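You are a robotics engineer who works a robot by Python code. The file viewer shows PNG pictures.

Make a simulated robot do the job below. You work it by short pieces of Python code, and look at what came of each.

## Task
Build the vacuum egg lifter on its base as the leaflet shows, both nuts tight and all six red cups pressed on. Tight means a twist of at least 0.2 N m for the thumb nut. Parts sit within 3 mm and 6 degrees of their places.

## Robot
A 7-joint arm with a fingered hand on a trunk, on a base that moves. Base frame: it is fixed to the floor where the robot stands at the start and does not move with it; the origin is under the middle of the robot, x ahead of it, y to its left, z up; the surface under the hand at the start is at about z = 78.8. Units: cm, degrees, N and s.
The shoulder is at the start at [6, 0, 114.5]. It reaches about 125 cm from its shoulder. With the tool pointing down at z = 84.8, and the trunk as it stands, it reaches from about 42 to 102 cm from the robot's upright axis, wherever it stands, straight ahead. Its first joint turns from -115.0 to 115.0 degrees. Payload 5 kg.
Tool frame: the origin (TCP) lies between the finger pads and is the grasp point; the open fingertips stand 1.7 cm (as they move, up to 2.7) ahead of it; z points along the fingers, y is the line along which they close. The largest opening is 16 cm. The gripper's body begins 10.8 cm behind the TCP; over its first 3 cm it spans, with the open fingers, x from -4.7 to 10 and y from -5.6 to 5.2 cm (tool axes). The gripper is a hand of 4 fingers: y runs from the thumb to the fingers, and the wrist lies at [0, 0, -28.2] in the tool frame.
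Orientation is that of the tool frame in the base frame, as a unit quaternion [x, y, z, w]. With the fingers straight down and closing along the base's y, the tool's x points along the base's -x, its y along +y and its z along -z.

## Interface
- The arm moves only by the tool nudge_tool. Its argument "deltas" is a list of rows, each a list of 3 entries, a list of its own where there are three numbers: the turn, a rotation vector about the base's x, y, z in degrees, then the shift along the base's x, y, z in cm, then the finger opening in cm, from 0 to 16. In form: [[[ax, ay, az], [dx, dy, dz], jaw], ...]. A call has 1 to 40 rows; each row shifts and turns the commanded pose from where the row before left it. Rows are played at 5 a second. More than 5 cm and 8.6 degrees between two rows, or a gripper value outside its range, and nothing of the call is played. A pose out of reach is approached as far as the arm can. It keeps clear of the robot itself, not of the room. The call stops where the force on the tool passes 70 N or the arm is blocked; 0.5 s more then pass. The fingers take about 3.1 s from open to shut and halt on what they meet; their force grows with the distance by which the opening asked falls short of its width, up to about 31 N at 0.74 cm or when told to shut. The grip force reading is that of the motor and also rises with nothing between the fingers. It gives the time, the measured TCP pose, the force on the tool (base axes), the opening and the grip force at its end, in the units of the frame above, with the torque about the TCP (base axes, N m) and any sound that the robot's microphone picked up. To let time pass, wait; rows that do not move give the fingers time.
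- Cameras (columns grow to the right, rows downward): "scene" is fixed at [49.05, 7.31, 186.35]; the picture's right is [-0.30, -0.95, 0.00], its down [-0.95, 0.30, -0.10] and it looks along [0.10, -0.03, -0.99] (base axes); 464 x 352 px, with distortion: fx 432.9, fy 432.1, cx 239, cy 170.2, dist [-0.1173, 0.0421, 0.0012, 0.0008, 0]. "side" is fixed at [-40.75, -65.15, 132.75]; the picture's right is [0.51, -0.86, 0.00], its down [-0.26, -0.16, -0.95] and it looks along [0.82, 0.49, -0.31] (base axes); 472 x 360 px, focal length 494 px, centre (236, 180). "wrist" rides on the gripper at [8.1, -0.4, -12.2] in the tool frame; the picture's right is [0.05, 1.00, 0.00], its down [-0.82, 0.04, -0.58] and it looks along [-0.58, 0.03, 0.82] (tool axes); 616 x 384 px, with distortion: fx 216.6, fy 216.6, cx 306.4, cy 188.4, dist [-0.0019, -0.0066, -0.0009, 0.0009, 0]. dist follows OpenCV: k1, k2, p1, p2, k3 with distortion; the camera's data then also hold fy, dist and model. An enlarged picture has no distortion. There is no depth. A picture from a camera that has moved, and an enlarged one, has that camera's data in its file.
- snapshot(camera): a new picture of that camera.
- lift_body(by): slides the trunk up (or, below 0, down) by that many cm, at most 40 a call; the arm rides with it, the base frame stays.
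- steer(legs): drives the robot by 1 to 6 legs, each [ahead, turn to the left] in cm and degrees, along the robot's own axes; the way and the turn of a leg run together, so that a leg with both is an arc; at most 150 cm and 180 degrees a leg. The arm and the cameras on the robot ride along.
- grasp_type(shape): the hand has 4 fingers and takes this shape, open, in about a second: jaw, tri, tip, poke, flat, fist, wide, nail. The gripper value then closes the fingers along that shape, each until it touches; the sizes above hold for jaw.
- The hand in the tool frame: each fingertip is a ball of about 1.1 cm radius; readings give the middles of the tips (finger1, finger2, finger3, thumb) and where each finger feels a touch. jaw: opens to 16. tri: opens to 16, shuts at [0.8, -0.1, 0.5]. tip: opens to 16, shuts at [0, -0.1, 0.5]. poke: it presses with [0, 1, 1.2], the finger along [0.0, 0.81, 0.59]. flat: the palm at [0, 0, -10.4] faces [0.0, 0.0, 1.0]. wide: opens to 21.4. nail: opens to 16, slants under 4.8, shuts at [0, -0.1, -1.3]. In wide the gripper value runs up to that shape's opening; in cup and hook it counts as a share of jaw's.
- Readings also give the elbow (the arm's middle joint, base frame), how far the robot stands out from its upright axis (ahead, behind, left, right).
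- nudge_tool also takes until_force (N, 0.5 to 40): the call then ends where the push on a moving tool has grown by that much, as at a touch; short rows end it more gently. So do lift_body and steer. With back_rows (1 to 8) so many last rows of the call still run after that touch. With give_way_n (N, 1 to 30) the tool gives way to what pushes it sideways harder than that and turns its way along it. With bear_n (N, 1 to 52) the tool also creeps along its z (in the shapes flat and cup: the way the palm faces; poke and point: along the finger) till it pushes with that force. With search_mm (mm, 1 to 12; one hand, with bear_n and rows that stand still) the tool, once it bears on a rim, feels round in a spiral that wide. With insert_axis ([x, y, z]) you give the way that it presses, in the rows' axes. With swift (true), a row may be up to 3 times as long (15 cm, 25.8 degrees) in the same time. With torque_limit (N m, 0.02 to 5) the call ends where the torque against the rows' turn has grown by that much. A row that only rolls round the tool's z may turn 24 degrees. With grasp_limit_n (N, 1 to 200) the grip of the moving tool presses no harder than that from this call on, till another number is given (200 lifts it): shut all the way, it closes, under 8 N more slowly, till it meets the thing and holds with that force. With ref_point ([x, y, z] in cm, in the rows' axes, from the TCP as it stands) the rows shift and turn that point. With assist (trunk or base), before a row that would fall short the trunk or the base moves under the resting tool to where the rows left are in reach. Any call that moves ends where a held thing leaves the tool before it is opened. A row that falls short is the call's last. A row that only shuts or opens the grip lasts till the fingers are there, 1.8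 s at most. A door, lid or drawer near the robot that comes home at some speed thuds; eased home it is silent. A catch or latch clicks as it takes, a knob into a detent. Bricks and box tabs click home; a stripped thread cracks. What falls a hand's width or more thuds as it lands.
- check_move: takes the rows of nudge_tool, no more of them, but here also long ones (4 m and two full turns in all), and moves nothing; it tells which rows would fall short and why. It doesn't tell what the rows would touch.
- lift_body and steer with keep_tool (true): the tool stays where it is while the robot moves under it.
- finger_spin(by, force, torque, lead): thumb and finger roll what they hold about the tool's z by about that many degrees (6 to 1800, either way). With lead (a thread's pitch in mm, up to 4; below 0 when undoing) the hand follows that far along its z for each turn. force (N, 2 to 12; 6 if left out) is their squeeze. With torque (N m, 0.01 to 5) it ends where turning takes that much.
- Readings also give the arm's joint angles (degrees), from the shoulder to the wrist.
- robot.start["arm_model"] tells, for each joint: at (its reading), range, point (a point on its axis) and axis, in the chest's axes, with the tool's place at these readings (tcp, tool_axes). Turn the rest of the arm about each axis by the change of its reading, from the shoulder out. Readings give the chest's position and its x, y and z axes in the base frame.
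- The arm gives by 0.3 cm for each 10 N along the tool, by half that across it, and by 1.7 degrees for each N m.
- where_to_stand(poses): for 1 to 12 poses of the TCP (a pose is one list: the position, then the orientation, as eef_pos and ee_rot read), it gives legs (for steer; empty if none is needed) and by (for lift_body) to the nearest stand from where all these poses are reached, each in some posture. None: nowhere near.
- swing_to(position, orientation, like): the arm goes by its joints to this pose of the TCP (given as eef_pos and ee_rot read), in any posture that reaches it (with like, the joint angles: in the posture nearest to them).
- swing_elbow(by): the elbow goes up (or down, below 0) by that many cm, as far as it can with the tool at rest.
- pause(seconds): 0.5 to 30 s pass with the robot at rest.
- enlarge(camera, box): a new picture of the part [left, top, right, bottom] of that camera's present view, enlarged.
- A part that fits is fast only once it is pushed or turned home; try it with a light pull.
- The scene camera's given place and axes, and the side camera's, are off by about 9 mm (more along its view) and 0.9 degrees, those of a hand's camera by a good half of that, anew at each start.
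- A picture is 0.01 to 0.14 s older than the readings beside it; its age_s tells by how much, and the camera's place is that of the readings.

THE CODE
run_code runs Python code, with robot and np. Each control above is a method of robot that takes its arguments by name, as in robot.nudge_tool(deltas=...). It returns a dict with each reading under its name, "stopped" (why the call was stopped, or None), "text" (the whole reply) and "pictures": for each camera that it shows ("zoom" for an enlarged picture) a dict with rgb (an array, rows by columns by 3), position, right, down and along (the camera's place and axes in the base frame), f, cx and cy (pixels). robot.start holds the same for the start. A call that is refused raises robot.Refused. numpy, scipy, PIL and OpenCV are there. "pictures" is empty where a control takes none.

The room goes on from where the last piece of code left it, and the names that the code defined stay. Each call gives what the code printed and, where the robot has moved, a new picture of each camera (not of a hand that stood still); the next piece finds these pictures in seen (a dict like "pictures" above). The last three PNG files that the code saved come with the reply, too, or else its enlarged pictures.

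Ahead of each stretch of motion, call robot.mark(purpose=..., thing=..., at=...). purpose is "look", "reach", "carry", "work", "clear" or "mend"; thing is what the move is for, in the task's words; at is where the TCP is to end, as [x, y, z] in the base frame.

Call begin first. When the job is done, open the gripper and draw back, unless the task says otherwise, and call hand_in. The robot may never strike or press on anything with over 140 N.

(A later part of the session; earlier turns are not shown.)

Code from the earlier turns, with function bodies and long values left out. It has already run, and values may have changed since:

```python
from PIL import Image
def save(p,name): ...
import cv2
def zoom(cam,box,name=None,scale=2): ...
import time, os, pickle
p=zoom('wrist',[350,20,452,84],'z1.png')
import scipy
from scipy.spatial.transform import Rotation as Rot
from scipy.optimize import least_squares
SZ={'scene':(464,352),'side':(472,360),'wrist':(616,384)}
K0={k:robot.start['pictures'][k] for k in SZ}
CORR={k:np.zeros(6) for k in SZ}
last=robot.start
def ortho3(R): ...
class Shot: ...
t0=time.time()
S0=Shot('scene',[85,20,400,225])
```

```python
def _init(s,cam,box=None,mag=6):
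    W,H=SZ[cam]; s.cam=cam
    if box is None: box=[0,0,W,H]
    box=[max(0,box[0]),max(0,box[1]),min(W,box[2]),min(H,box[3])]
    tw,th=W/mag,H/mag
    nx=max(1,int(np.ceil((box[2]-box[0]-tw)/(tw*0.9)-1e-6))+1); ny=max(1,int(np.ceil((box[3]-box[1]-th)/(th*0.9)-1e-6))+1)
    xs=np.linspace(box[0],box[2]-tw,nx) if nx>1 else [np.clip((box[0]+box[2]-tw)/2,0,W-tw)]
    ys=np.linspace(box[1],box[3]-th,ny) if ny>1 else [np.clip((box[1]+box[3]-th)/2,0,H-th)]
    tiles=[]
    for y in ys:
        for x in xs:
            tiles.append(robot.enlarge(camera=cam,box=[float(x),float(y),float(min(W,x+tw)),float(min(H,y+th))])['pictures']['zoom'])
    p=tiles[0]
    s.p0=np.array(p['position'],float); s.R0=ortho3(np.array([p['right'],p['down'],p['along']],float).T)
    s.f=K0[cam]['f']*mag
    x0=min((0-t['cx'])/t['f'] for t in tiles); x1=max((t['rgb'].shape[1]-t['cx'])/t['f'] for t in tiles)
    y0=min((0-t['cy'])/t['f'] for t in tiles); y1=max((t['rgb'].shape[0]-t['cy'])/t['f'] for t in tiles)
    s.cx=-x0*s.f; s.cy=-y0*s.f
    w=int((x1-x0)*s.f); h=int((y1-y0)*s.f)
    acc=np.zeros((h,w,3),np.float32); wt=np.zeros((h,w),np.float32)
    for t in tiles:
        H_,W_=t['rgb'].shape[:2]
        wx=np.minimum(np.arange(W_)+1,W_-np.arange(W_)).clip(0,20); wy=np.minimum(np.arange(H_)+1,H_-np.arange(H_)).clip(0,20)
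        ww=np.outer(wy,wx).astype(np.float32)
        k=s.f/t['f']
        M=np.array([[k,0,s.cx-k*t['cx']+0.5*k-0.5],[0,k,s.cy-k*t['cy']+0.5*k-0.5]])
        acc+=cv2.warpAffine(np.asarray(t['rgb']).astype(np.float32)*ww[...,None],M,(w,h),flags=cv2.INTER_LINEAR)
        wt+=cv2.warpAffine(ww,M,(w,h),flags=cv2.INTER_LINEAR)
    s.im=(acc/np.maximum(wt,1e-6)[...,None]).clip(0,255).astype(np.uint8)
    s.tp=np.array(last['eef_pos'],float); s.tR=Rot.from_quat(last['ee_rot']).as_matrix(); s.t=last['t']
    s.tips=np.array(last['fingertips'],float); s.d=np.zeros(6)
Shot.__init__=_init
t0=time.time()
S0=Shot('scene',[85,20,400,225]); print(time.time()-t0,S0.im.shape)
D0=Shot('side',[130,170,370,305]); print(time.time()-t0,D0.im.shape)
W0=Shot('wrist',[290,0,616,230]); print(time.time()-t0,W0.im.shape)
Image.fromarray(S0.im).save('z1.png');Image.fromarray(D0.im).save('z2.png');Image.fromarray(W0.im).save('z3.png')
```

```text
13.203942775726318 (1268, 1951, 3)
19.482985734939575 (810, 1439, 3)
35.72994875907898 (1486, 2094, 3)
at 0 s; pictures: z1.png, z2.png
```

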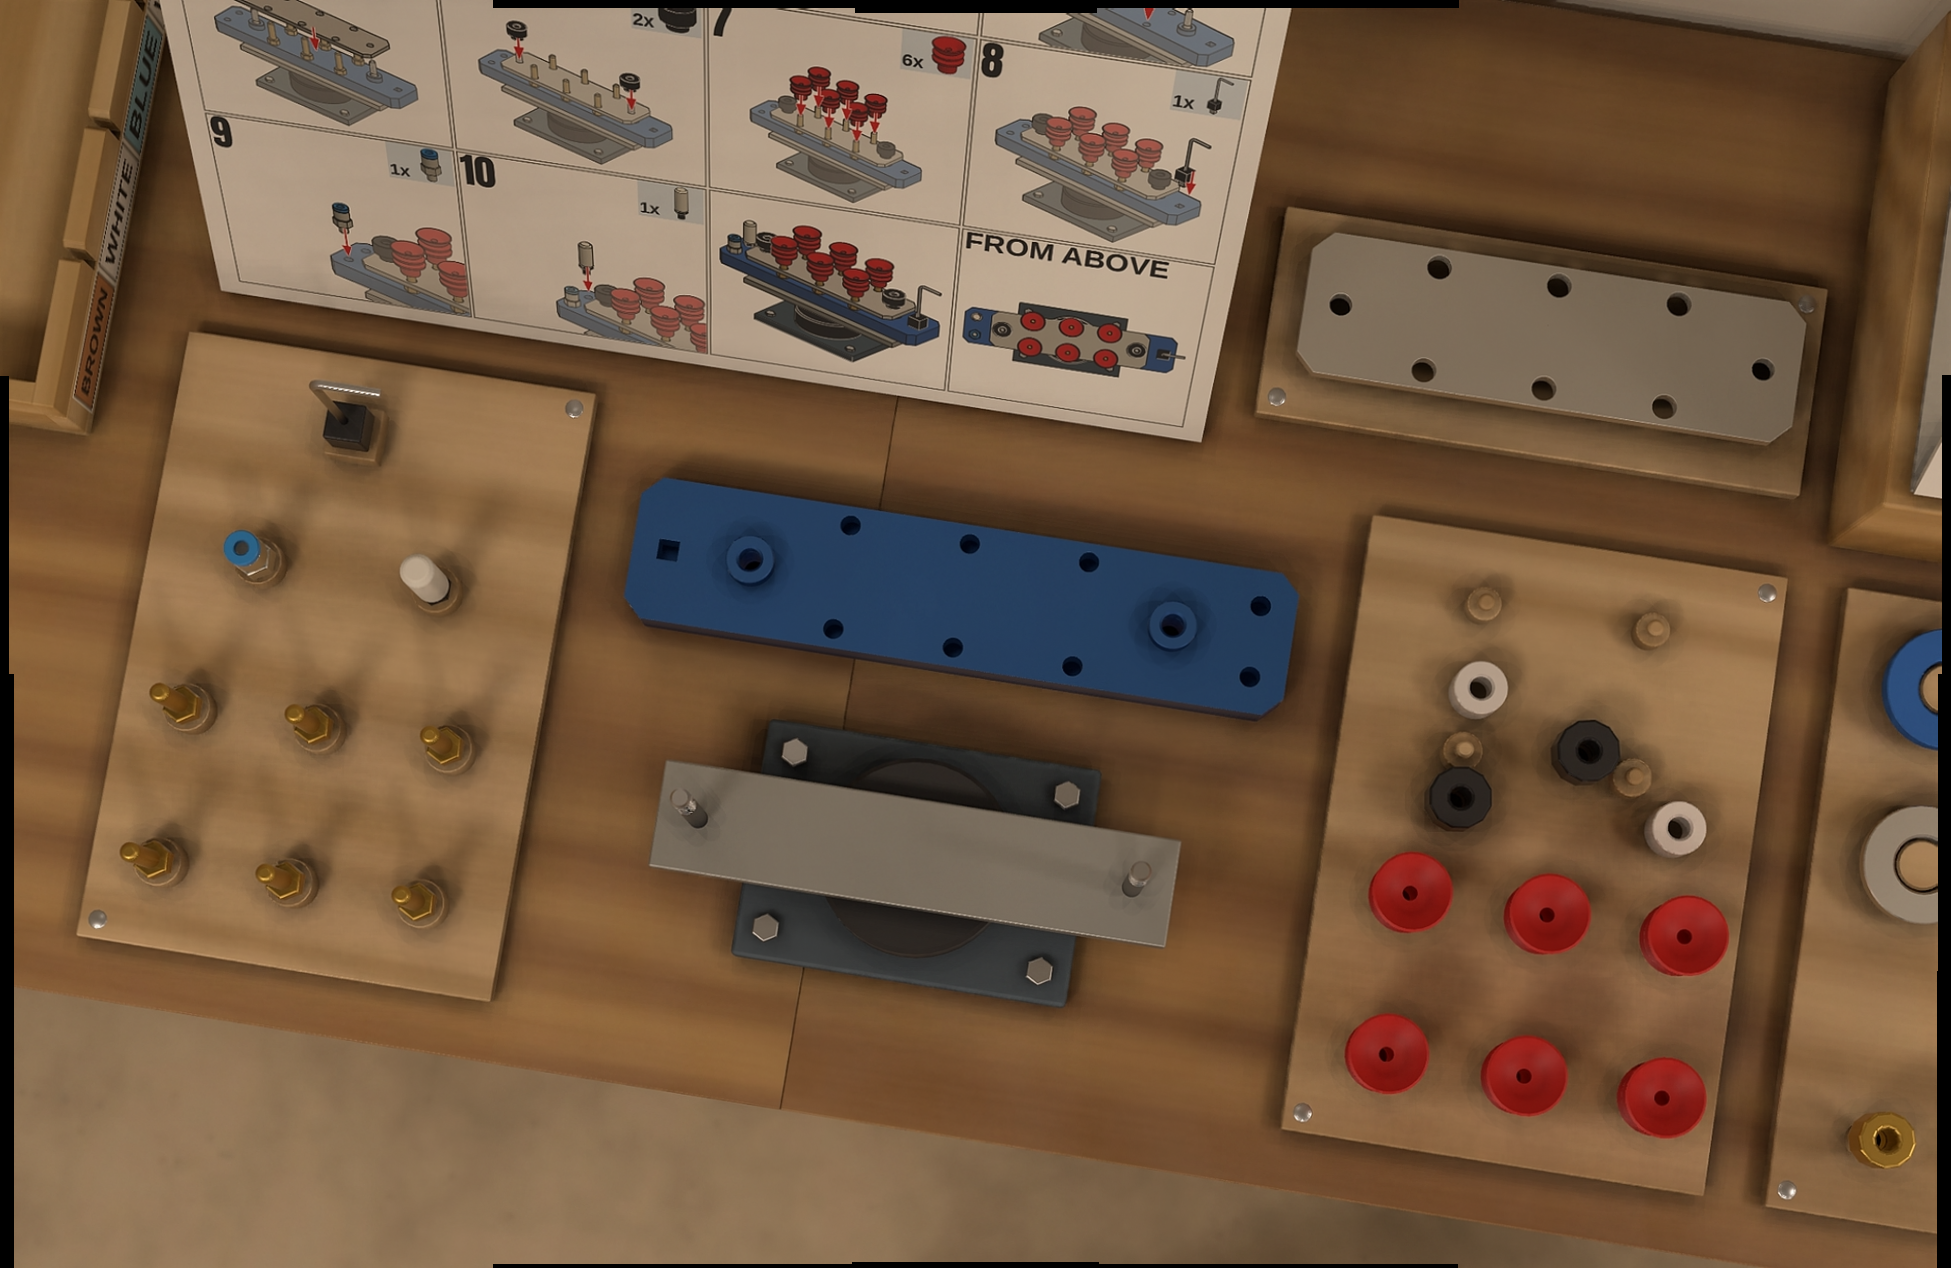

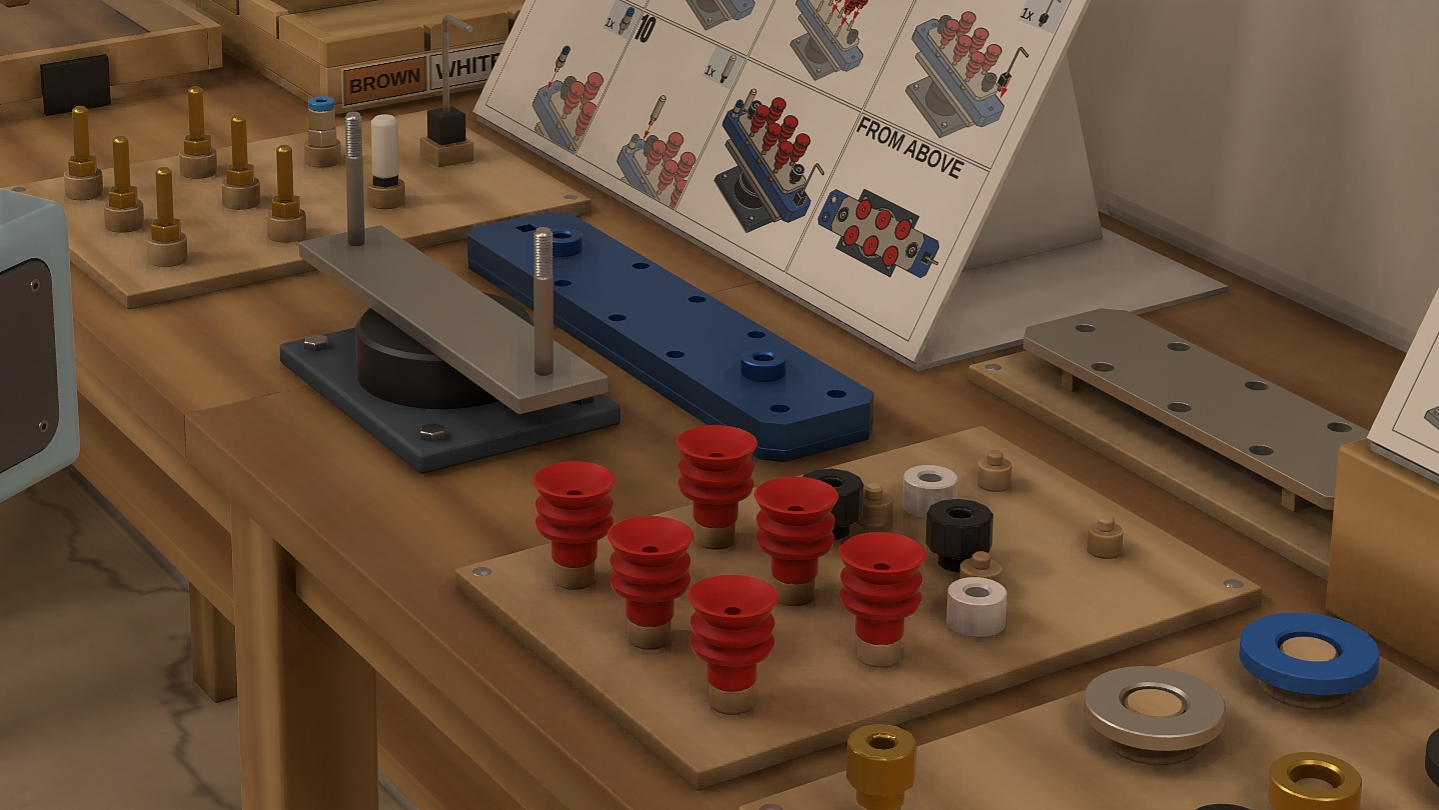

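```python
Image.fromarray(W0.im[:1400,:2000]).save('z3.jpg',quality=92)
Image.fromarray(W0.im[:1250,:1900]).save('z3.png')
```

```text
at 0 s; pictures: z3.png
```

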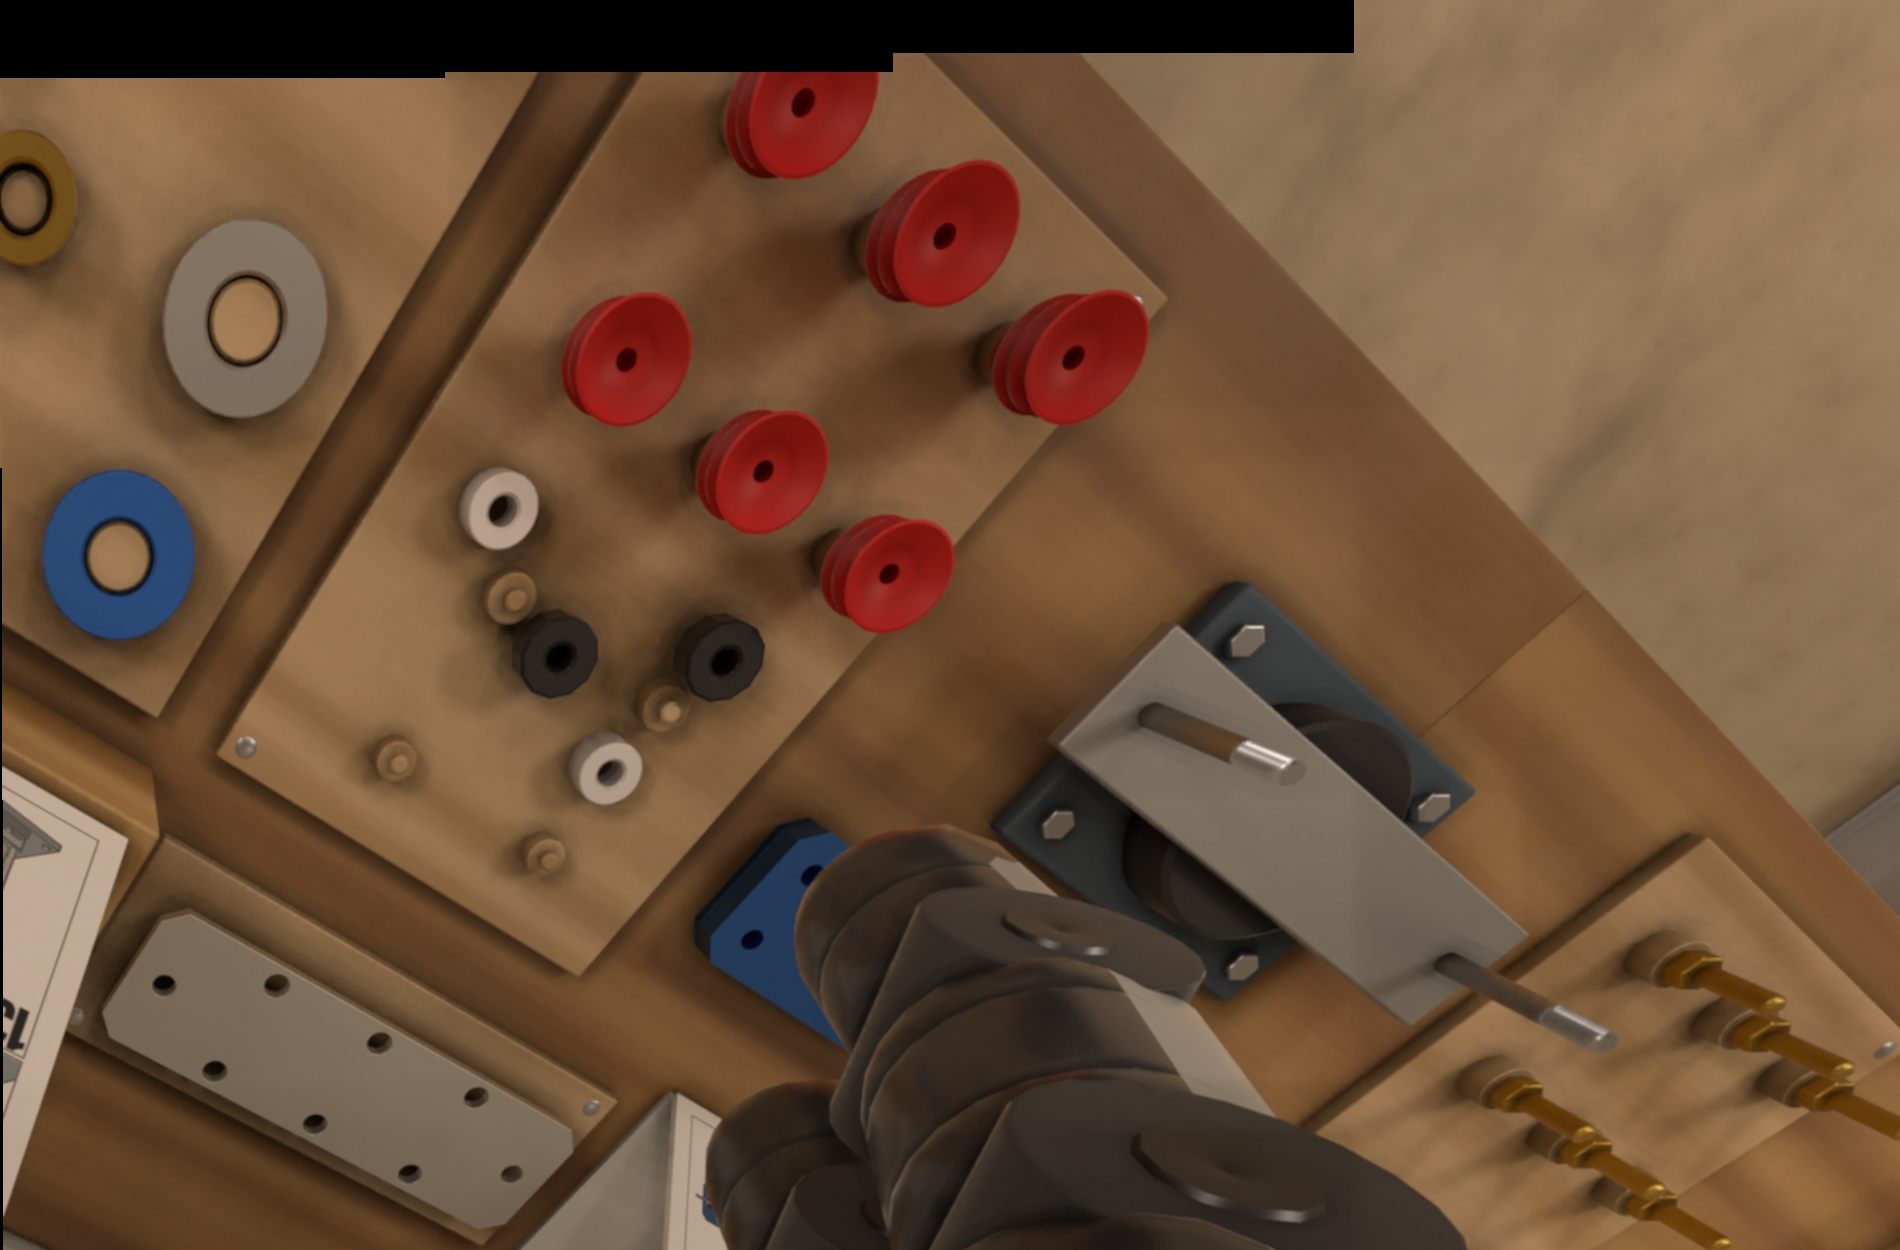

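```python
raw={
'gL':[(1340,304),(1085,328),(511,1174)],'gR':[(1762.5,369),None,(163,985)],
'gB1':[(1439,267),(1178,346),(409,1174)],'gB2':[(1559,285.5),(1255,385),(315,1123)],'gB3':[(1679,304),(1338,427),(214,1070)],
'gF1':[(1423,370),(1102,367),(476,1097)],'gF2':[(1543,388),(1179,407),(379,1043)],'gF3':[(1664,406.5),(1261,450),(276,985)],
'bB1':[(850,525),(640,265.5),None],'bB2':[(969.5,544),(696.5,299),None],'bB3':[(1088.5,562),(756,334.5),None],
'bF1':[(833,628.5),(562,283),None],'bF2':[(952.5,647),(617,317.5),None],'bF3':[(1072,666),(675,354),None],
'bE1':[(1260.5,606),(836,393.5),(752,940)],'bE2':[(1249.5,677),(779.5,408.5),None],
'bossR':[(1173,625),(763,358),None],'bossL':[(750,559.5),(561,235),None],
'boltFL':[(765,927),(315,339),(1434,805)],'boltFR':[(1039,970),(432,429),(1248,640)],'boltBR':[(1067,795),None,(1058,824)],'boltBL':[(795,751),None,(1243,967)],
'studL':[(680,797),(353,114),(1603,1041)],'studR':[(1141,870),(543,230),(1291,771)],
'beamFL':[(650,865),(300,242),(1528,935)],'beamFR':[(1165,946),(518,399),(1180,627)],'beamBR':[(1181,842),(607,377),(1060,745)],'beamBL':[(666,760),(380,225),(1412,1024)],
'sp1':[(1481,688),(930,476),(611,771)],'sp2':[(1679,828),(977,591),(503,510)],
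'nut1':[(1460,797),(830,481),(726,660)],'nut2':[(1589,750),(960,513),(560,656)],
'pg1':[(1486,602),(995,453),(549,859)],'pg2':[(1655,628),(1105,521),(399,763)],'pg3':[(1465,748),(874,487),(671,712)],'pg4':[(1635,776),(982,556),(515,599)],
'nR1':[(1767,593),(1233,583),(246,746)],'nR2':[(1302,1112),(481,571),None],'nG1':[(1277,397),(992,367),(592,1107)],'nL1':[(574,408),(570,197),None],'nL2':[(97,919),(18,189),(1885,1050)],
'npF1':[(129,852),(80,109),None],'npF2':[(264,872),(121,139),(1843,1070)],'npF3':[(400,893),(164,170),(1773,1003)],
'npB1':[(158,691),(195,89),None],'npB2':[(294,712),(238,118),(1652,1193)],'npB3':[(428,733),(284,148),(1582,1133)],
'fit':[(241,547),(321,101),None],'sil':[(418,571),(384,118),None],
'cB1':[(1412,891),(717,442),(900,575)],'cB2':[(1550,912),(796,494),(774,472)],'cB3':[(1688,934),(882,550),(634,360)],
'cF1':[(1388,1053),(574,478),(1086,357)],'cF2':[(1526,1075),(650,533),(957,234)],'cF3':[(1665,1097),(733,594),None],
}
OBS=[]  # (shot,name,uv,sigma)
for n,l in raw.items():
    for s,uv in zip((S0,D0,W0),l):
        if uv is not None: OBS.append((s,n,np.array(uv,float)+0.5,1.5 if s is W0 else 1.0))
def tri(obs):
    A=np.zeros((3,3));b=np.zeros(3)
    for s,uv in obs:
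        p,d=s.ray(uv); M=np.eye(3)-np.outer(d,d); A+=M;b+=M@p
    return np.linalg.solve(A,b)
PT={n:tri([(o[0],o[2]) for o in OBS if o[1]==n]) for n in raw}
GROUPS=[[n for n in raw if n[0]=='g'],[n for n in raw if n[:2] in('bB','bF','bE')],[n for n in raw if n[:4]=='bolt'],[n for n in raw if n[:4]=='beam'],['studL','studR'],['bossL','bossR'],['sp1','sp2'],['nut1','nut2'],['nR1','nR2','nG1','nL1','nL2'],[n for n in raw if n[:2]=='np'],[n for n in raw if n[0]=='c'],['pg1','pg2','pg3','pg4']]
EXTRA=[]  # functions (corr,pt,dd)->residual array
def BA(verbose=True):
    global PT
    names=sorted({o[1] for o in OBS}); idx={n:i for i,n in enumerate(names)}
    shots=[]
    for o in OBS:
        if not any(o[0] is s for s in shots): shots.append(o[0])
    keys=sorted({s.t for s in shots if s.cam=='wrist'})
    d0={s.t:s.d for s in shots if s.cam=='wrist'}
    cams=['scene','side','wrist']
    x0=np.concatenate([CORR[c] for c in cams]+[d0[k] for k in keys]+[PT[n] for n in names])
    grp=[(s,np.array([idx[o[1]] for o in OBS if o[0] is s]),np.array([o[2] for o in OBS if o[0] is s]),np.array([o[3] for o in OBS if o[0] is s])) for s in shots]
    def unpack(x):
        c={k:x[6*i:6*i+6] for i,k in enumerate(cams)}
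        dd={k:x[18+6*i:24+6*i] for i,k in enumerate(keys)}
        return c,dd,x[18+6*len(keys):].reshape(-1,3)
    def res(x):
        c,dd,P=unpack(x); r=[]
        for s,ii,uv,sg in grp:
            r.append(((s.projn(P[ii],c[s.cam],dd.get(s.t) if s.cam=='wrist' else None)*s.f+[s.cx,s.cy]-uv)/sg[:,None]).ravel())
        for k in cams:
            f=0.55 if k=='wrist' else 1
            r.append(c[k]/(f*np.array([.5,.5,.9,.009,.009,.009])))
        for k in keys: r.append(dd[k]/np.array([.04,.04,.04,.001,.001,.001]))
        for g in GROUPS:
            ii=[idx[n] for n in g if n in idx]
            if len(ii)>1: z=P[ii,2]; r.append((z-z.mean())/0.02)
        pt={n:P[i] for n,i in idx.items()}
        for e in EXTRA: r.append(np.ravel(e(c,pt,dd)))
        return np.concatenate(r)
    sol=least_squares(res,x0,loss='soft_l1',f_scale=2.0,x_scale='jac',max_nfev=40)
    c,dd,P=unpack(sol.x)
    for k in cams: CORR[k]=c[k].copy()
    for s in shots:
        if s.cam=='wrist': s.d=dd[s.t].copy()
    for n,i in idx.items(): PT[n]=P[i].copy()
    cov=np.linalg.inv(sol.jac.T@sol.jac); sd=np.sqrt(np.diag(cov))
    if verbose:
        for i,k in enumerate(cams): print(k,CORR[k][:3],np.degrees(CORR[k][3:]),'sd',sd[6*i:6*i+3],np.degrees(sd[6*i+3:6*i+6]))
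        for s,ii,uv,sg in grp:
            e=np.linalg.norm(s.proj(P[ii])-uv,axis=1); print(s.cam,s.t,len(e),'rms %.2f'%np.sqrt((e**2).mean()),[(names[ii[j]],round(e[j],1)) for j in range(len(e)) if e[j]>2.5*sg[j]], (np.r_[s.d[:3],np.degrees(s.d[3:])] if s.cam=='wrist' else ''))
        print('sd of first point',names[0],sd[18+6*len(keys):][:3])
BA()
for n in raw: print(n,PT[n])
```

```text
scene [0.919 0.124 0.115] [-1.226 -0.297  0.682] sd [0.487 0.365 0.57 ] [0.178 0.177 0.193]
side [-0.06   0.362 -0.917] [ 0.243  0.17  -0.309] sd [0.362 0.375 0.725] [0.072 0.19  0.091]
wrist [0.23  0.239 0.153] [-0.237  0.138 -0.026] sd [0.27  0.267 0.383] [0.151 0.138 0.165]
scene 0.0 55 rms 0.43 [] 
side 0.0 52 rms 0.58 [] 
wrist 0.0 39 rms 1.20 [] [ 0.004  0.005  0.002  0.002 -0.006  0.003]
sd of first point bB1 [0.486 0.453 0.561]
gL [ 76.768 -19.083  80.262]
gR [ 68.617 -34.825  80.265]
gB1 [ 76.965 -23.499  80.267]
gB2 [ 74.627 -27.957  80.269]
gB3 [ 72.305 -32.439  80.266]
gF1 [ 73.025 -21.447  80.261]
gF2 [ 70.731 -25.921  80.262]
gF3 [ 68.404 -30.412  80.264]
bB1 [74.506  3.209 79.448]
bB2 [72.175 -1.283 79.449]
bB3 [69.885 -5.752 79.448]
bF1 [70.57   5.235 79.447]
bF2 [68.265  0.754 79.448]
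bF3 [65.947 -3.714 79.449]
bE1 [ 65.887 -11.948  79.45 ]
bE2 [ 63.186 -10.565  79.447]
bossR [66.127 -8.142 80.206]
bossL [74.255  7.615 80.21 ]
boltFL [59.614 11.798 79.019]
boltFR [54.361  1.604 79.017]
boltBR [60.951 -1.836 79.018]
boltBL [66.248  8.343 79.02 ]
studL [64.42  12.853 88.356]
studR [56.271 -2.869 88.36 ]
beamFL [63.215 15.286 81.935]
beamFR [53.551 -3.353 81.933]
beamBR [57.366 -5.359 81.931]
beamBL [67.052 13.373 81.934]
sp1 [ 59.68  -19.427  79.855]
sp2 [ 51.638 -25.229  79.85 ]
nut1 [ 55.609 -16.925  80.672]
nut2 [ 55.77  -22.562  80.67 ]
pg1 [ 63.013 -20.815  79.88 ]
pg2 [ 59.761 -27.074  79.866]
pg3 [ 57.529 -17.951  79.882]
pg4 [ 54.236 -24.23   79.882]
nR1 [ 59.851 -32.442  78.474]
nR2 [45.404 -6.896 78.468]
nG1 [ 74.282 -15.668  78.469]
nL1 [83.21  12.702 78.466]
nL2 [68.779 38.196 78.469]
npF1 [70.098 34.811 83.128]
npF2 [67.599 29.924 83.128]
npF3 [65.066 25.009 83.126]
npB1 [75.949 31.83  83.127]
npB2 [73.428 26.885 83.121]
npB3 [70.895 22.008 83.118]
fit [80.892 27.182 81.894]
sil [77.315 20.431 83.153]
cB1 [ 52.48  -13.407  82.816]
cB2 [ 49.945 -18.313  82.824]
cB3 [ 47.413 -23.236  82.83 ]
cF1 [ 46.681 -10.388  82.819]
cF2 [ 44.142 -15.287  82.826]
cF3 [ 41.597 -20.216  82.826]
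at 0 s; pictures: none, as the robot has not moved
```

```python
def frame():
    global O,U,V,YAW
    O=(PT['studL']+PT['studR'])/2; O[2]=0
    U=PT['studR']-PT['studL']; U[2]=0; U/=np.linalg.norm(U); V=np.array([-U[1],U[0],0]); YAW=np.degrees(np.arctan2(V[1],V[0]))
frame(); print(O,U,V,YAW)
Z=np.array([0,0,1.])
def T(P): P=np.asarray(P)-O; return np.array([P@U,P@V,P[...,2]]).T
def B(u,v,z): return O+u*U+v*V+z*Z
def plane(s,c,e1,e2,w,h,ppc=100,grid=1.0,lab=None,marks=()):
    # picture of the plane through c; e1 right, e2 up
    a=(np.arange(int(w*ppc))+0.5)/ppc-w/2; b=h/2-(np.arange(int(h*ppc))+0.5)/ppc
    P=np.asarray(c)+a[None,:,None]*e1+b[:,None,None]*e2
    im=np.ascontiguousarray(s.sample(P))
    if grid:
        o=(0,0) if lab is None else lab
        for g in np.arange(np.ceil((o[0]-w/2)/grid),(o[0]+w/2)/grid)*grid:
            x=int(round((g-o[0]+w/2)*ppc-0.5)); cv2.line(im,(x,0),(x,8),(0,255,255),1); cv2.putText(im,'%g'%round(g,2),(x+2,20),0,0.4,(0,255,255),1)
            for g2 in np.arange(np.ceil((o[1]-h/2)/grid),(o[1]+h/2)/grid)*grid:
                y=int(round((h/2-(g2-o[1]))*ppc-0.5)); cv2.circle(im,(x,y),1,(0,255,255),-1)
        for g in np.arange(np.ceil((o[1]-h/2)/grid),(o[1]+h/2)/grid)*grid:
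            y=int(round((h/2-(g-o[1]))*ppc-0.5)); cv2.line(im,(0,y),(8,y),(0,255,255),1); cv2.putText(im,'%g'%round(g,2),(10,y+4),0,0.4,(0,255,255),1)
    for m in marks:
        m=np.asarray(m); uv=s.proj(m); p,d=s.ray(uv); n=np.cross(e1,e2); q=p+d*((np.asarray(c)-p)@n)/(d@n)-c
        cv2.drawMarker(im,(int(round((q@e1+w/2)*ppc-0.5)),int(round((h/2-q@e2)*ppc-0.5))),(0,255,0),cv2.MARKER_CROSS,9,1)
    return im
def elev(s,c,w,h,ppc=60,grid=1.0,marks=()):
    p,_=s.pose(); d=np.asarray(c)-p; d[2]=0; d/=np.linalg.norm(d); e1=np.array([d[1],-d[0],0])
    return plane(s,c,e1,Z,w,h,ppc,grid,(0,c[2]),marks)
def top(s,c,w,h,ppc=60,grid=1.0,marks=()):
    t=T(c); return plane(s,c,U,V,w,h,ppc,grid,(t[0],t[1]),marks)
def show(ims,name='z1.png',cols=None):
    if isinstance(ims,np.ndarray): ims=[ims]
    cols=cols or len(ims); rows=[]
    for i in range(0,len(ims),cols):
        r=ims[i:i+cols]; H=max(a.shape[0] for a in r)
        rows.append(np.hstack([np.pad(a,((0,H-a.shape[0]+3),(0,3),(0,0))) for a in r]))
    W=max(a.shape[1] for a in rows)
    Image.fromarray(np.vstack([np.pad(a,((0,0),(0,W-a.shape[1]),(0,0))) for a in rows])).save(name)
for n in raw: print(n,T(PT[n]),end='; ')
def at(n,z): c=PT[n].copy(); c[2]=z; return c
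PT['hook']=tri([(S0,(349,425)),(D0,(446,111))]); print('hook',T(PT['hook']))
show([elev(D0,at(n,82),4.5,10,60) for n in ['sp2','nut2','cF3','npF3','fit','sil','hook']],'z1.png',4)
show([elev(D0,at('studR',83),6,13,60),elev(D0,at('bossR',80),9,6,60),elev(D0,at('gF3',80),9,6,60)],'z2.png')
```

```text
[60.346  4.992  0.   ] [-0.46  -0.888  0.   ] [ 0.888 -0.46   0.   ] -27.39766299422758
gL [13.817 25.659 80.262]; gR [31.545 25.666 80.265]; gB1 [17.647 27.866 80.267]; gB2 [22.681 27.841 80.269]; gB3 [27.73  27.842 80.266]; gF1 [17.639 23.424 80.261]; gF2 [22.667 23.446 80.262]; gF3 [27.725 23.446 80.264]; bB1 [-4.933 13.393 79.448]; bB2 [ 0.128 13.39  79.449]; bB3 [ 5.149 13.413 79.448]; bF1 [-4.921  8.966 79.447]; bF2 [ 0.118  8.982 79.448]; bF3 [ 5.152  8.98  79.449]; bE1 [12.49  12.715 79.45 ]; bE2 [12.505  9.68  79.447]; bossR [ 9.    11.177 80.206]; bossL [-8.729 11.142 80.21 ]; boltFL [-5.706 -3.781 79.019]; boltFR [ 5.762 -3.755 79.017]; boltBR [ 5.784  3.679 79.018]; boltBL [-5.691  3.699 79.02 ]; studL [-8.854 -0.    88.356]; studR [ 8.854 -0.    88.36 ]; beamFL [-10.459  -2.19   81.935]; beamFR [10.535 -2.193 81.933]; beamBR [10.561  2.118 81.931]; beamBL [-10.527   2.098  81.934]; sp1 [21.986 10.646 79.855]; sp2 [30.838  6.175 79.85 ]; nut1 [21.639  5.88  80.672]; nut2 [26.569  8.617 80.67 ]; pg1 [21.685 14.244 79.88 ]; pg2 [28.739 14.237 79.866]; pg3 [21.665  8.057 79.882]; pg4 [28.756  8.022 79.882]; nR1 [33.463 16.786 78.474]; nR2 [17.43  -7.796 78.468]; nG1 [11.929 21.88  78.469]; nL1 [-17.367  16.752  78.466]; nL2 [-33.361  -7.792  78.469]; npF1 [-30.962  -5.063  83.128]; npF2 [-25.474  -5.033  83.128]; npF3 [-19.944  -5.02   83.126]; npB1 [-31.008   1.503  83.127]; npB2 [-25.457   1.541  83.121]; npB3 [-19.962   1.536  83.118]; fit [-29.155   8.031  81.894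]; sil [-21.516   7.962  83.153]; cB1 [19.955  1.483 82.816]; cB2 [25.477  1.491 82.824]; cB3 [31.013  1.507 82.83 ]; cF1 [19.943 -5.054 82.819]; cF2 [25.461 -5.054 82.826]; cF3 [31.008 -5.046 82.826]; hook [-25.88   13.896  81.29 ]
at 0 s; pictures: z1.png, z2.png
```

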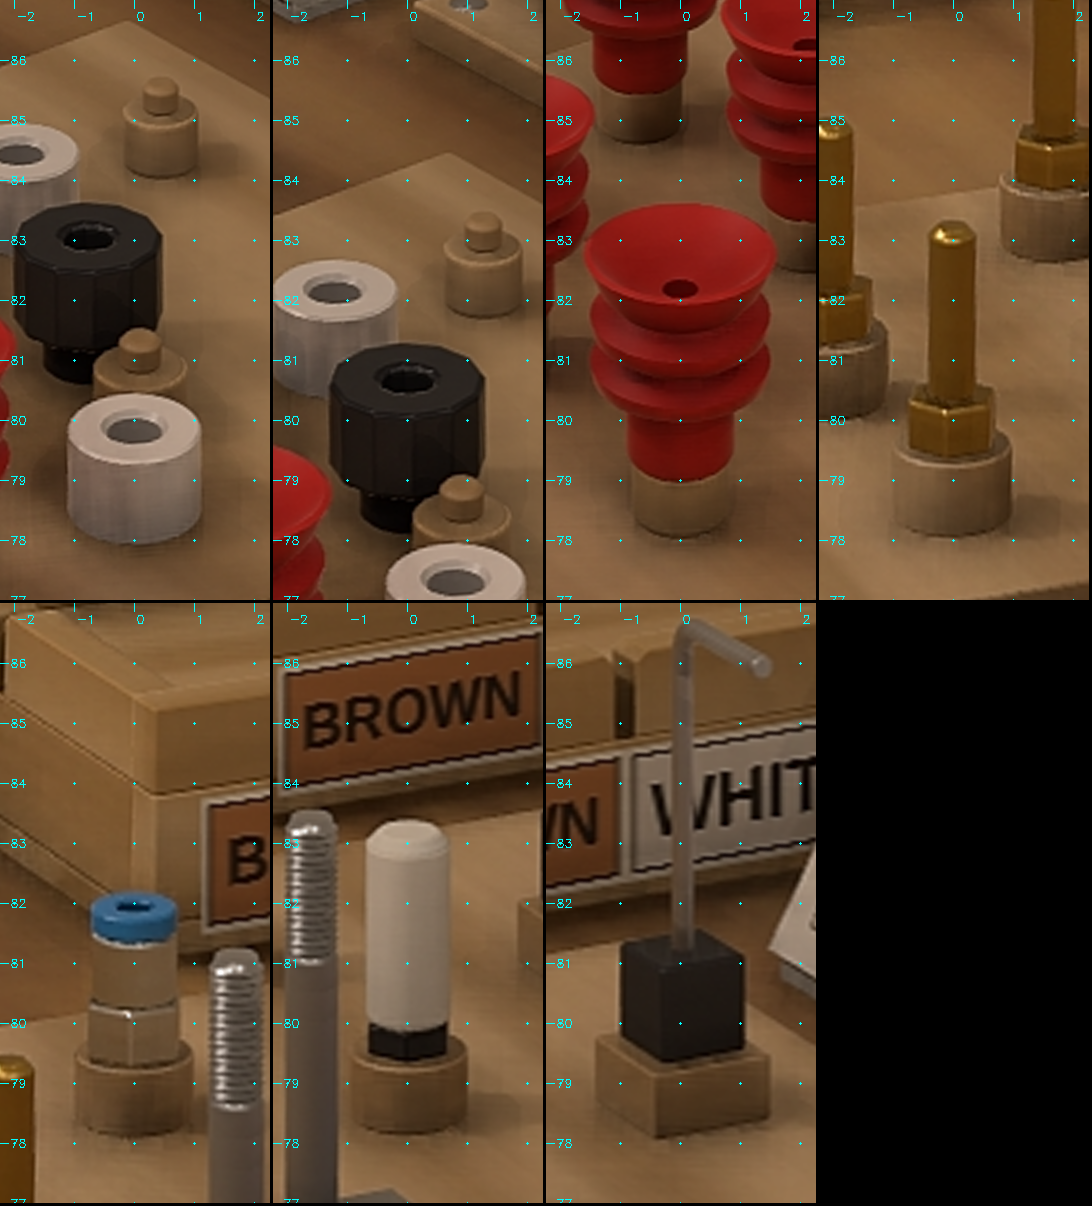

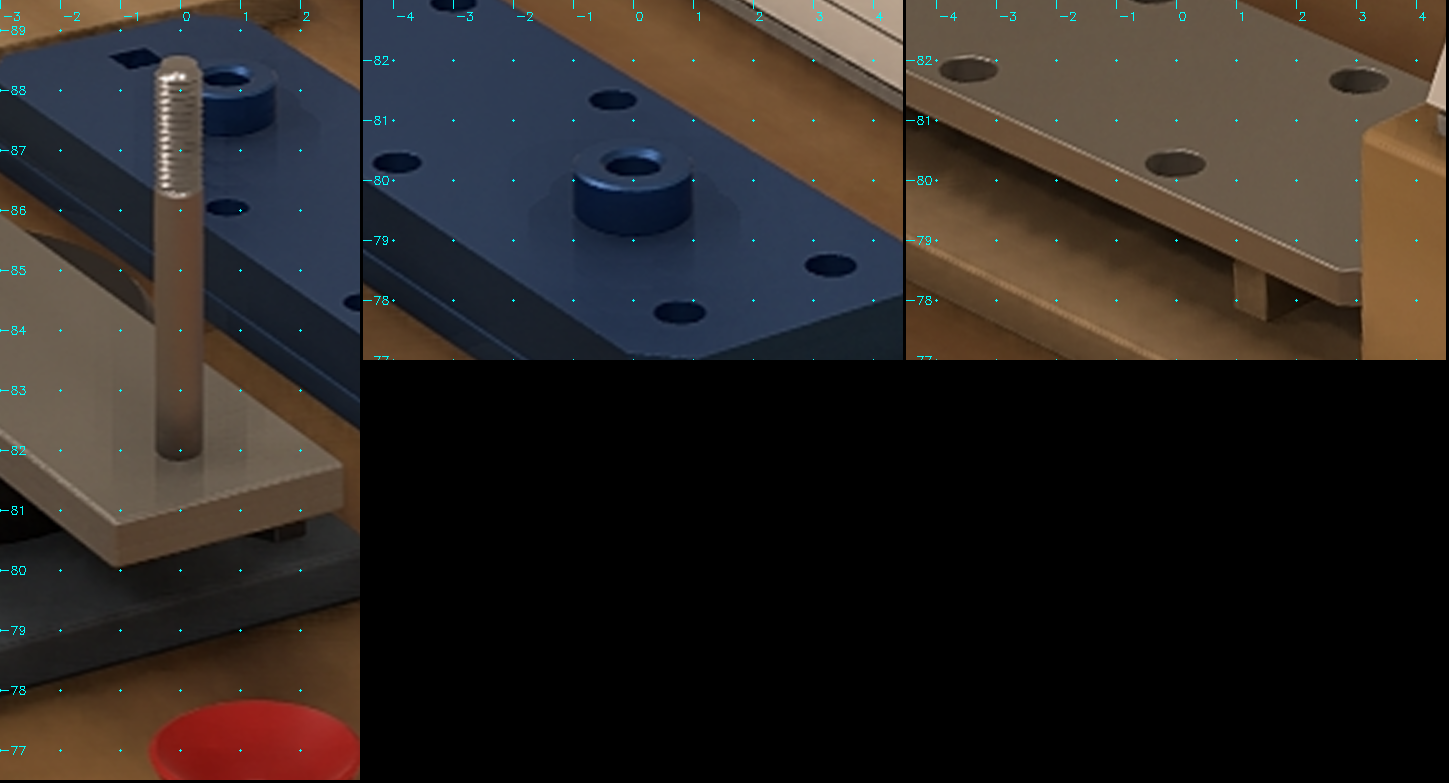

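```python
def brief(r,full=False):
    global last
    last=r
    if full: print(r['text']); return r
    R=Rot.from_quat(r['ee_rot']).as_matrix()
    print('t',r['t'],'pos',np.array(r['eef_pos']),'uvz',T(np.array(r['eef_pos'])),'yaw %.1f tilt'%np.degrees(np.arctan2(-R[0,1],R[1,1])),np.degrees(R[:2,2]),'F',r['wrist_force'],'Tq',r['torque'],'w',r['width'],'gf',r['gripper_force'],'stop',r['stopped'])
    std=('t:','eef_pos','ee_rot','wrist_force','torque:','width','gripper_force','shape','fingertips','joint angles','elbow','trunk travel','robot x','stands out','chest ')
    ex=[l for l in r['text'].split('\n') if not l.startswith(std)]
    if ex: print('   ',' | '.join(ex))
    return r
robot.mark(purpose='reach',thing='white spacer',at=[59.7,-19.4,80.7])
r=brief(robot.grasp_type(shape='tip'),True)
```

```text
t: 0.9
eef_pos: [54.38, -38.37, 114.72]
ee_rot: [0.0, 1.0, 0.0, 0.0]
wrist_force: [0.0, 0.2, 0.1]
torque: [0.01, -0.02, 0.03]
width: 15.97
gripper_force: 0.1
shape: tip
fingertips: [[3.04, 12.18, -1.32], [-0.05, 9.06, 0.66], [-3.0, 12.2, -1.29], [-0.02, -9.33, 0.37]]
joint angles: [58.4, 18.8, 24.8, 100.9, -8.7, 62.2, -120.7]
elbow: [18.14, -15.49, 160.54]
trunk travel left (down, up): [-50.0, 49.0]
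robot x, y, heading: [0.05, -0.02, 0.2]
stands out: [60.8, 31.0, 35.0, 49.1]
chest position: [-0.08, -0.05, 114.55]
chest axes: [[1.0, 0.0, -0.0001], [0.0, 1.0, 0.0001], [0.0001, -0.0001, 1.0]]
at 1 s; pictures: scene, wrist, side
```

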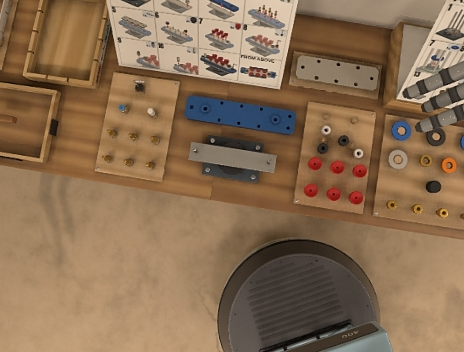

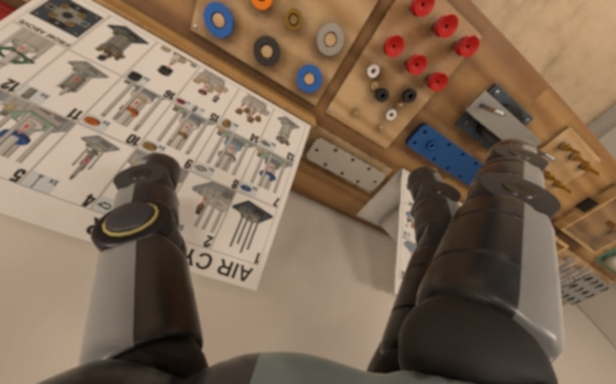

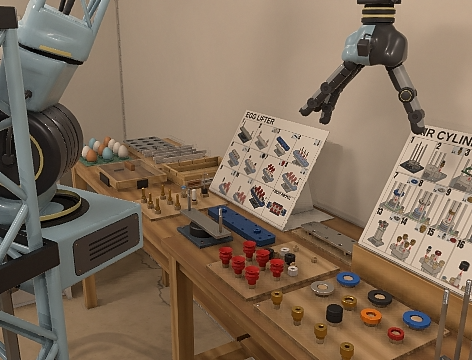

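```python
Dh0=Shot('side',[290,0,440,145]); Sh0=Shot('scene',[405,60,464,145]); Wh0=Shot('wrist',[80,120,580,260],mag=4)
def tipsW(r=None):
    r=r or last
    return np.array(r['eef_pos'])+np.array(r['fingertips'])@Rot.from_quat(r['ee_rot']).as_matrix().T
def sphere_outline(s,c,rad,n=60):
    p,_=s.pose(); d=c-p; L=np.linalg.norm(d); d/=L
    a=np.cross(d,[0.3,0.5,0.8]); a/=np.linalg.norm(a); b=np.cross(d,a); th=np.linspace(0,2*np.pi,n,endpoint=False)
    rr=rad*np.sqrt(1-(rad/L)**2); cc=c-d*rad*rad/L
    return s.proj(cc+rr*(np.cos(th)[:,None]*a+np.sin(th)[:,None]*b))
def draw_tips(s,tips,rad=1.1,gain=1.0):
    im=np.clip(255*(s.im/255.)**(1/gain),0,255).astype(np.uint8)
    for c in tips:
        for q in sphere_outline(s,c,rad,40): cv2.circle(im,(int(round(q[0]-.5)),int(round(q[1]-.5))),1,(0,255,0),-1)
    return im
tp=tipsW()
show([draw_tips(Dh0,tp,gain=1.4),draw_tips(Sh0,tp,gain=1.4)],'z1.png'); show(draw_tips(Wh0,tp,gain=1.4)[:,:2000],'z2.png')
```

```text
at 1 s; pictures: z1.png
```

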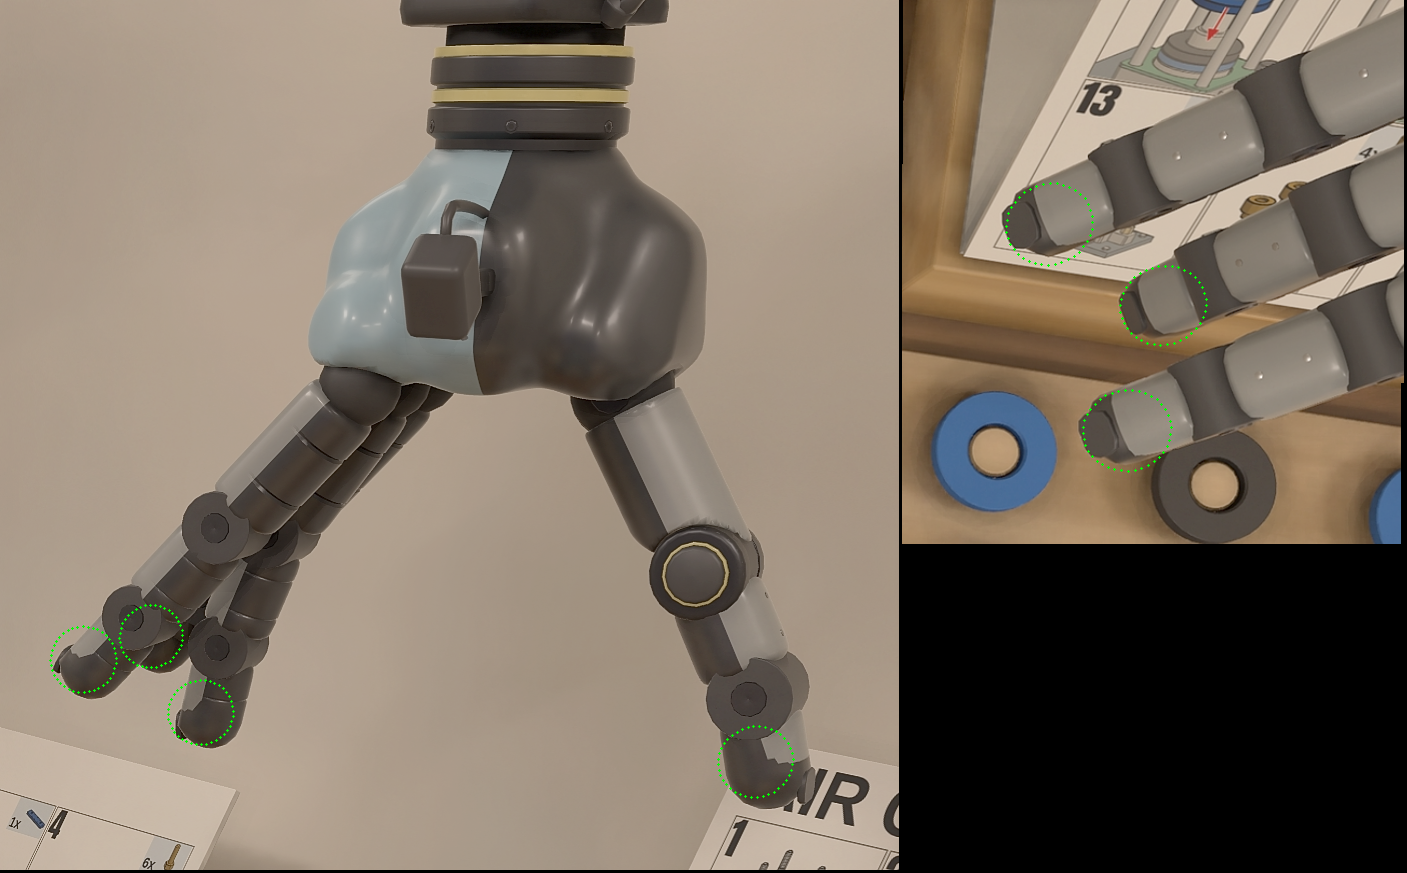

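```python
im=draw_tips(Wh0,tp,gain=1.5); print(im.shape); show([im[:,:500],im[:,1200:1990]],'z2.png')
```

```text
(579, 2038, 3)
at 1 s; pictures: z2.png
```

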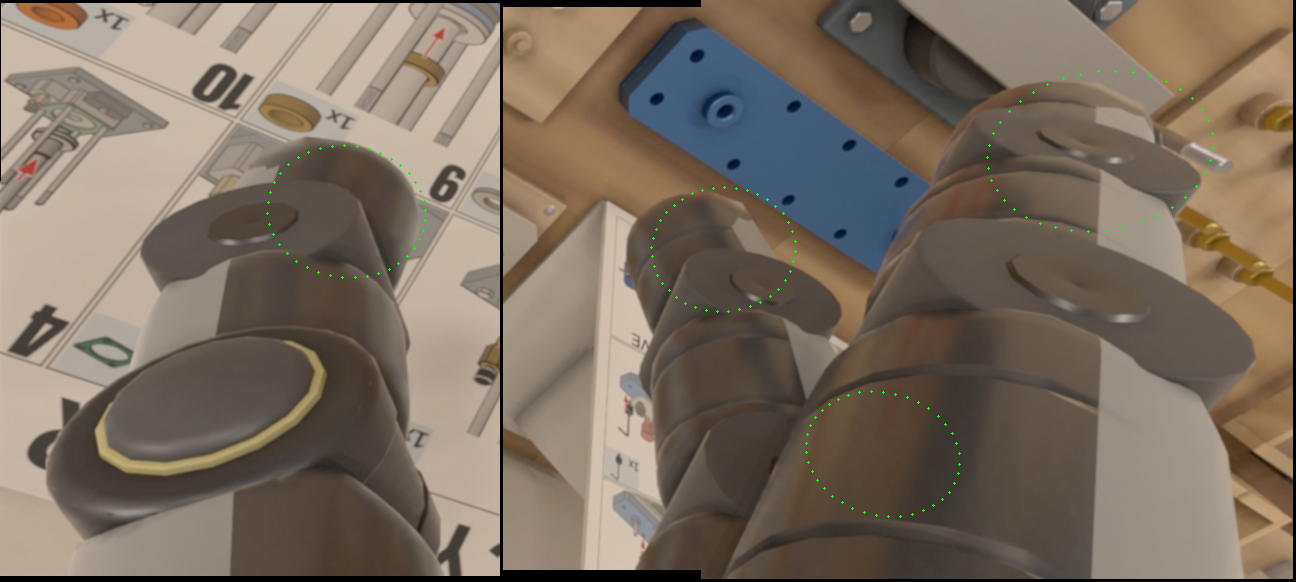

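```python
Rdown=Rot.from_quat([0,1,0,0])
def RY(yaw): return Rot.from_euler('z',yaw,degrees=True)*Rdown
def curyaw(r=None):
    R=Rot.from_quat((r or last)['ee_rot']).as_matrix(); return np.degrees(np.arctan2(-R[0,1],R[1,1]))
CMD={'p':np.array(last['eef_pos'],float),'yaw':0.0,'jaw':16.0}
def plan(wps,vmax=3.5,acc=1.2,rnd=2.5,vend=0.0,wmax=8.0,jmax=1.0,start=None):
    # wps: list of (pos,yaw,jaw); None keeps the former value. Corners are rounded.
    st=start or CMD
    pts=[np.r_[st['p'],st['yaw'],st['jaw']]]
    for w in wps:
        q=pts[-1].copy()
        if w[0] is not None: q[:3]=w[0]
        if len(w)>1 and w[1] is not None: q[3]=w[1]
        if len(w)>2 and w[2] is not None: q[4]=w[2]
        pts.append(q)
    def ln(d): return max(np.linalg.norm(d[:3]),abs(d[3])*vmax/wmax,abs(d[4])*vmax/jmax*0.999,1e-9)
    dense=[pts[0]]
    for i in range(1,len(pts)-1):
        a,b,c=pts[i-1],pts[i],pts[i+1]
        la,lb=max(np.linalg.norm((b-a)[:3]),1e-6),max(np.linalg.norm((c-b)[:3]),1e-6)
        ra=min(rnd,la*0.5); rb=min(rnd,lb*0.5)
        p0=b+(a-b)*ra/la; p2=b+(c-b)*rb/lb
        for t in np.linspace(0,1,9): dense.append((1-t)**2*p0+2*t*(1-t)*b+t*t*p2)
    dense.append(pts[-1]); dense=np.array(dense)
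    s=np.r_[0,np.cumsum([ln(d) for d in np.diff(dense,axis=0)])]; L=s[-1]
    n=1
    while True:
        v=np.minimum(np.minimum(acc*(np.arange(n)+0.7),acc*0.7*(n-np.arange(n)-0.4)+vend),vmax)
        if v.sum()>=L or n>=40: break
        n+=1
    ss=np.r_[0,np.cumsum(v)]*L/v.sum()
    Q=np.array([np.interp(ss,s,dense[:,k]) for k in range(5)]).T
    rows=[[[0,0,float(d[3])],[float(x) for x in d[:3]],float(np.clip(q[4],0,16))] for d,q in zip(np.diff(Q,axis=0),Q[1:])]
    return rows,Q
def play(rows,full=False,**kw):
    r=robot.nudge_tool(deltas=rows,**kw); brief(r,full)
    CMD['jaw']=rows[-1][2]
    if r['stopped'] or any(k in kw for k in('bear_n','give_way_n','search_mm')):
        CMD['p']=np.array(r['eef_pos'],float); CMD['yaw']+= (curyaw(r)-CMD['yaw']+180)%360-180
    else:
        CMD['p']=CMD['p']+np.sum([x[1] for x in rows],axis=0); CMD['yaw']+=sum(x[0][2] for x in rows)
    print('    meas-cmd',np.array(r['eef_pos'])-CMD['p'],'%.2f'%((curyaw(r)-CMD['yaw']+180)%360-180),'joints',r['joint angles'],'tips',r['fingertips'][1],r['fingertips'][3])
    return r
def go(wps,vmax=3.5,acc=1.2,rnd=2.5,vend=0.0,wmax=8.0,jmax=1.0,**kw):
    rows,Q=plan(wps,vmax,acc,rnd,vend,wmax,jmax); return play(rows,**kw)
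tgt=at('sp1',87.5)
rows,Q=plan([(tgt,YAW+2,3.2)]); print(robot.check_move(deltas=rows)['text'])
mid=CMD['p']+0.62*(tgt-CMD['p'])
r=go([(mid,YAW*0.7,7.5)]); print(r['ee_rot'],r['fingertips'])
```

```text
every row is in reach
fingertips at the last pose, as now bent (base frame): [[62.2, -7.0, 88.7], [63.6, -11.2, 86.7], [67.7, -9.6, 88.7], [55.7, -27.7, 87.0]]
t 3.8 pos [ 57.56 -26.54  97.81] uvz [29.277 12.037 97.81 ] yaw -19.2 tilt [-0.113  0.019] F [0.3, -0.5, -0.2] Tq [0.03, -0.02, -0.01] w 7.39 gf 0.0 stop None
    joints allow a turn about the tool's z of: [320.0, -130.0]
    meas-cmd [-0.106  0.085 -0.034] -0.05 joints [43.3, 25.8, 19.5, 114.7, -12.7, 41.6, -86.8] tips [0.07, 4.51, 0.58] [0.0, -5.18, 0.4]
[0.167, 0.986, 0.0, -0.001] [[2.98, 12.22, -1.37], [0.07, 4.51, 0.58], [-3.0, 12.26, -1.36], [0.0, -5.18, 0.4]]
at 4 s; pictures: scene, wrist, side
```

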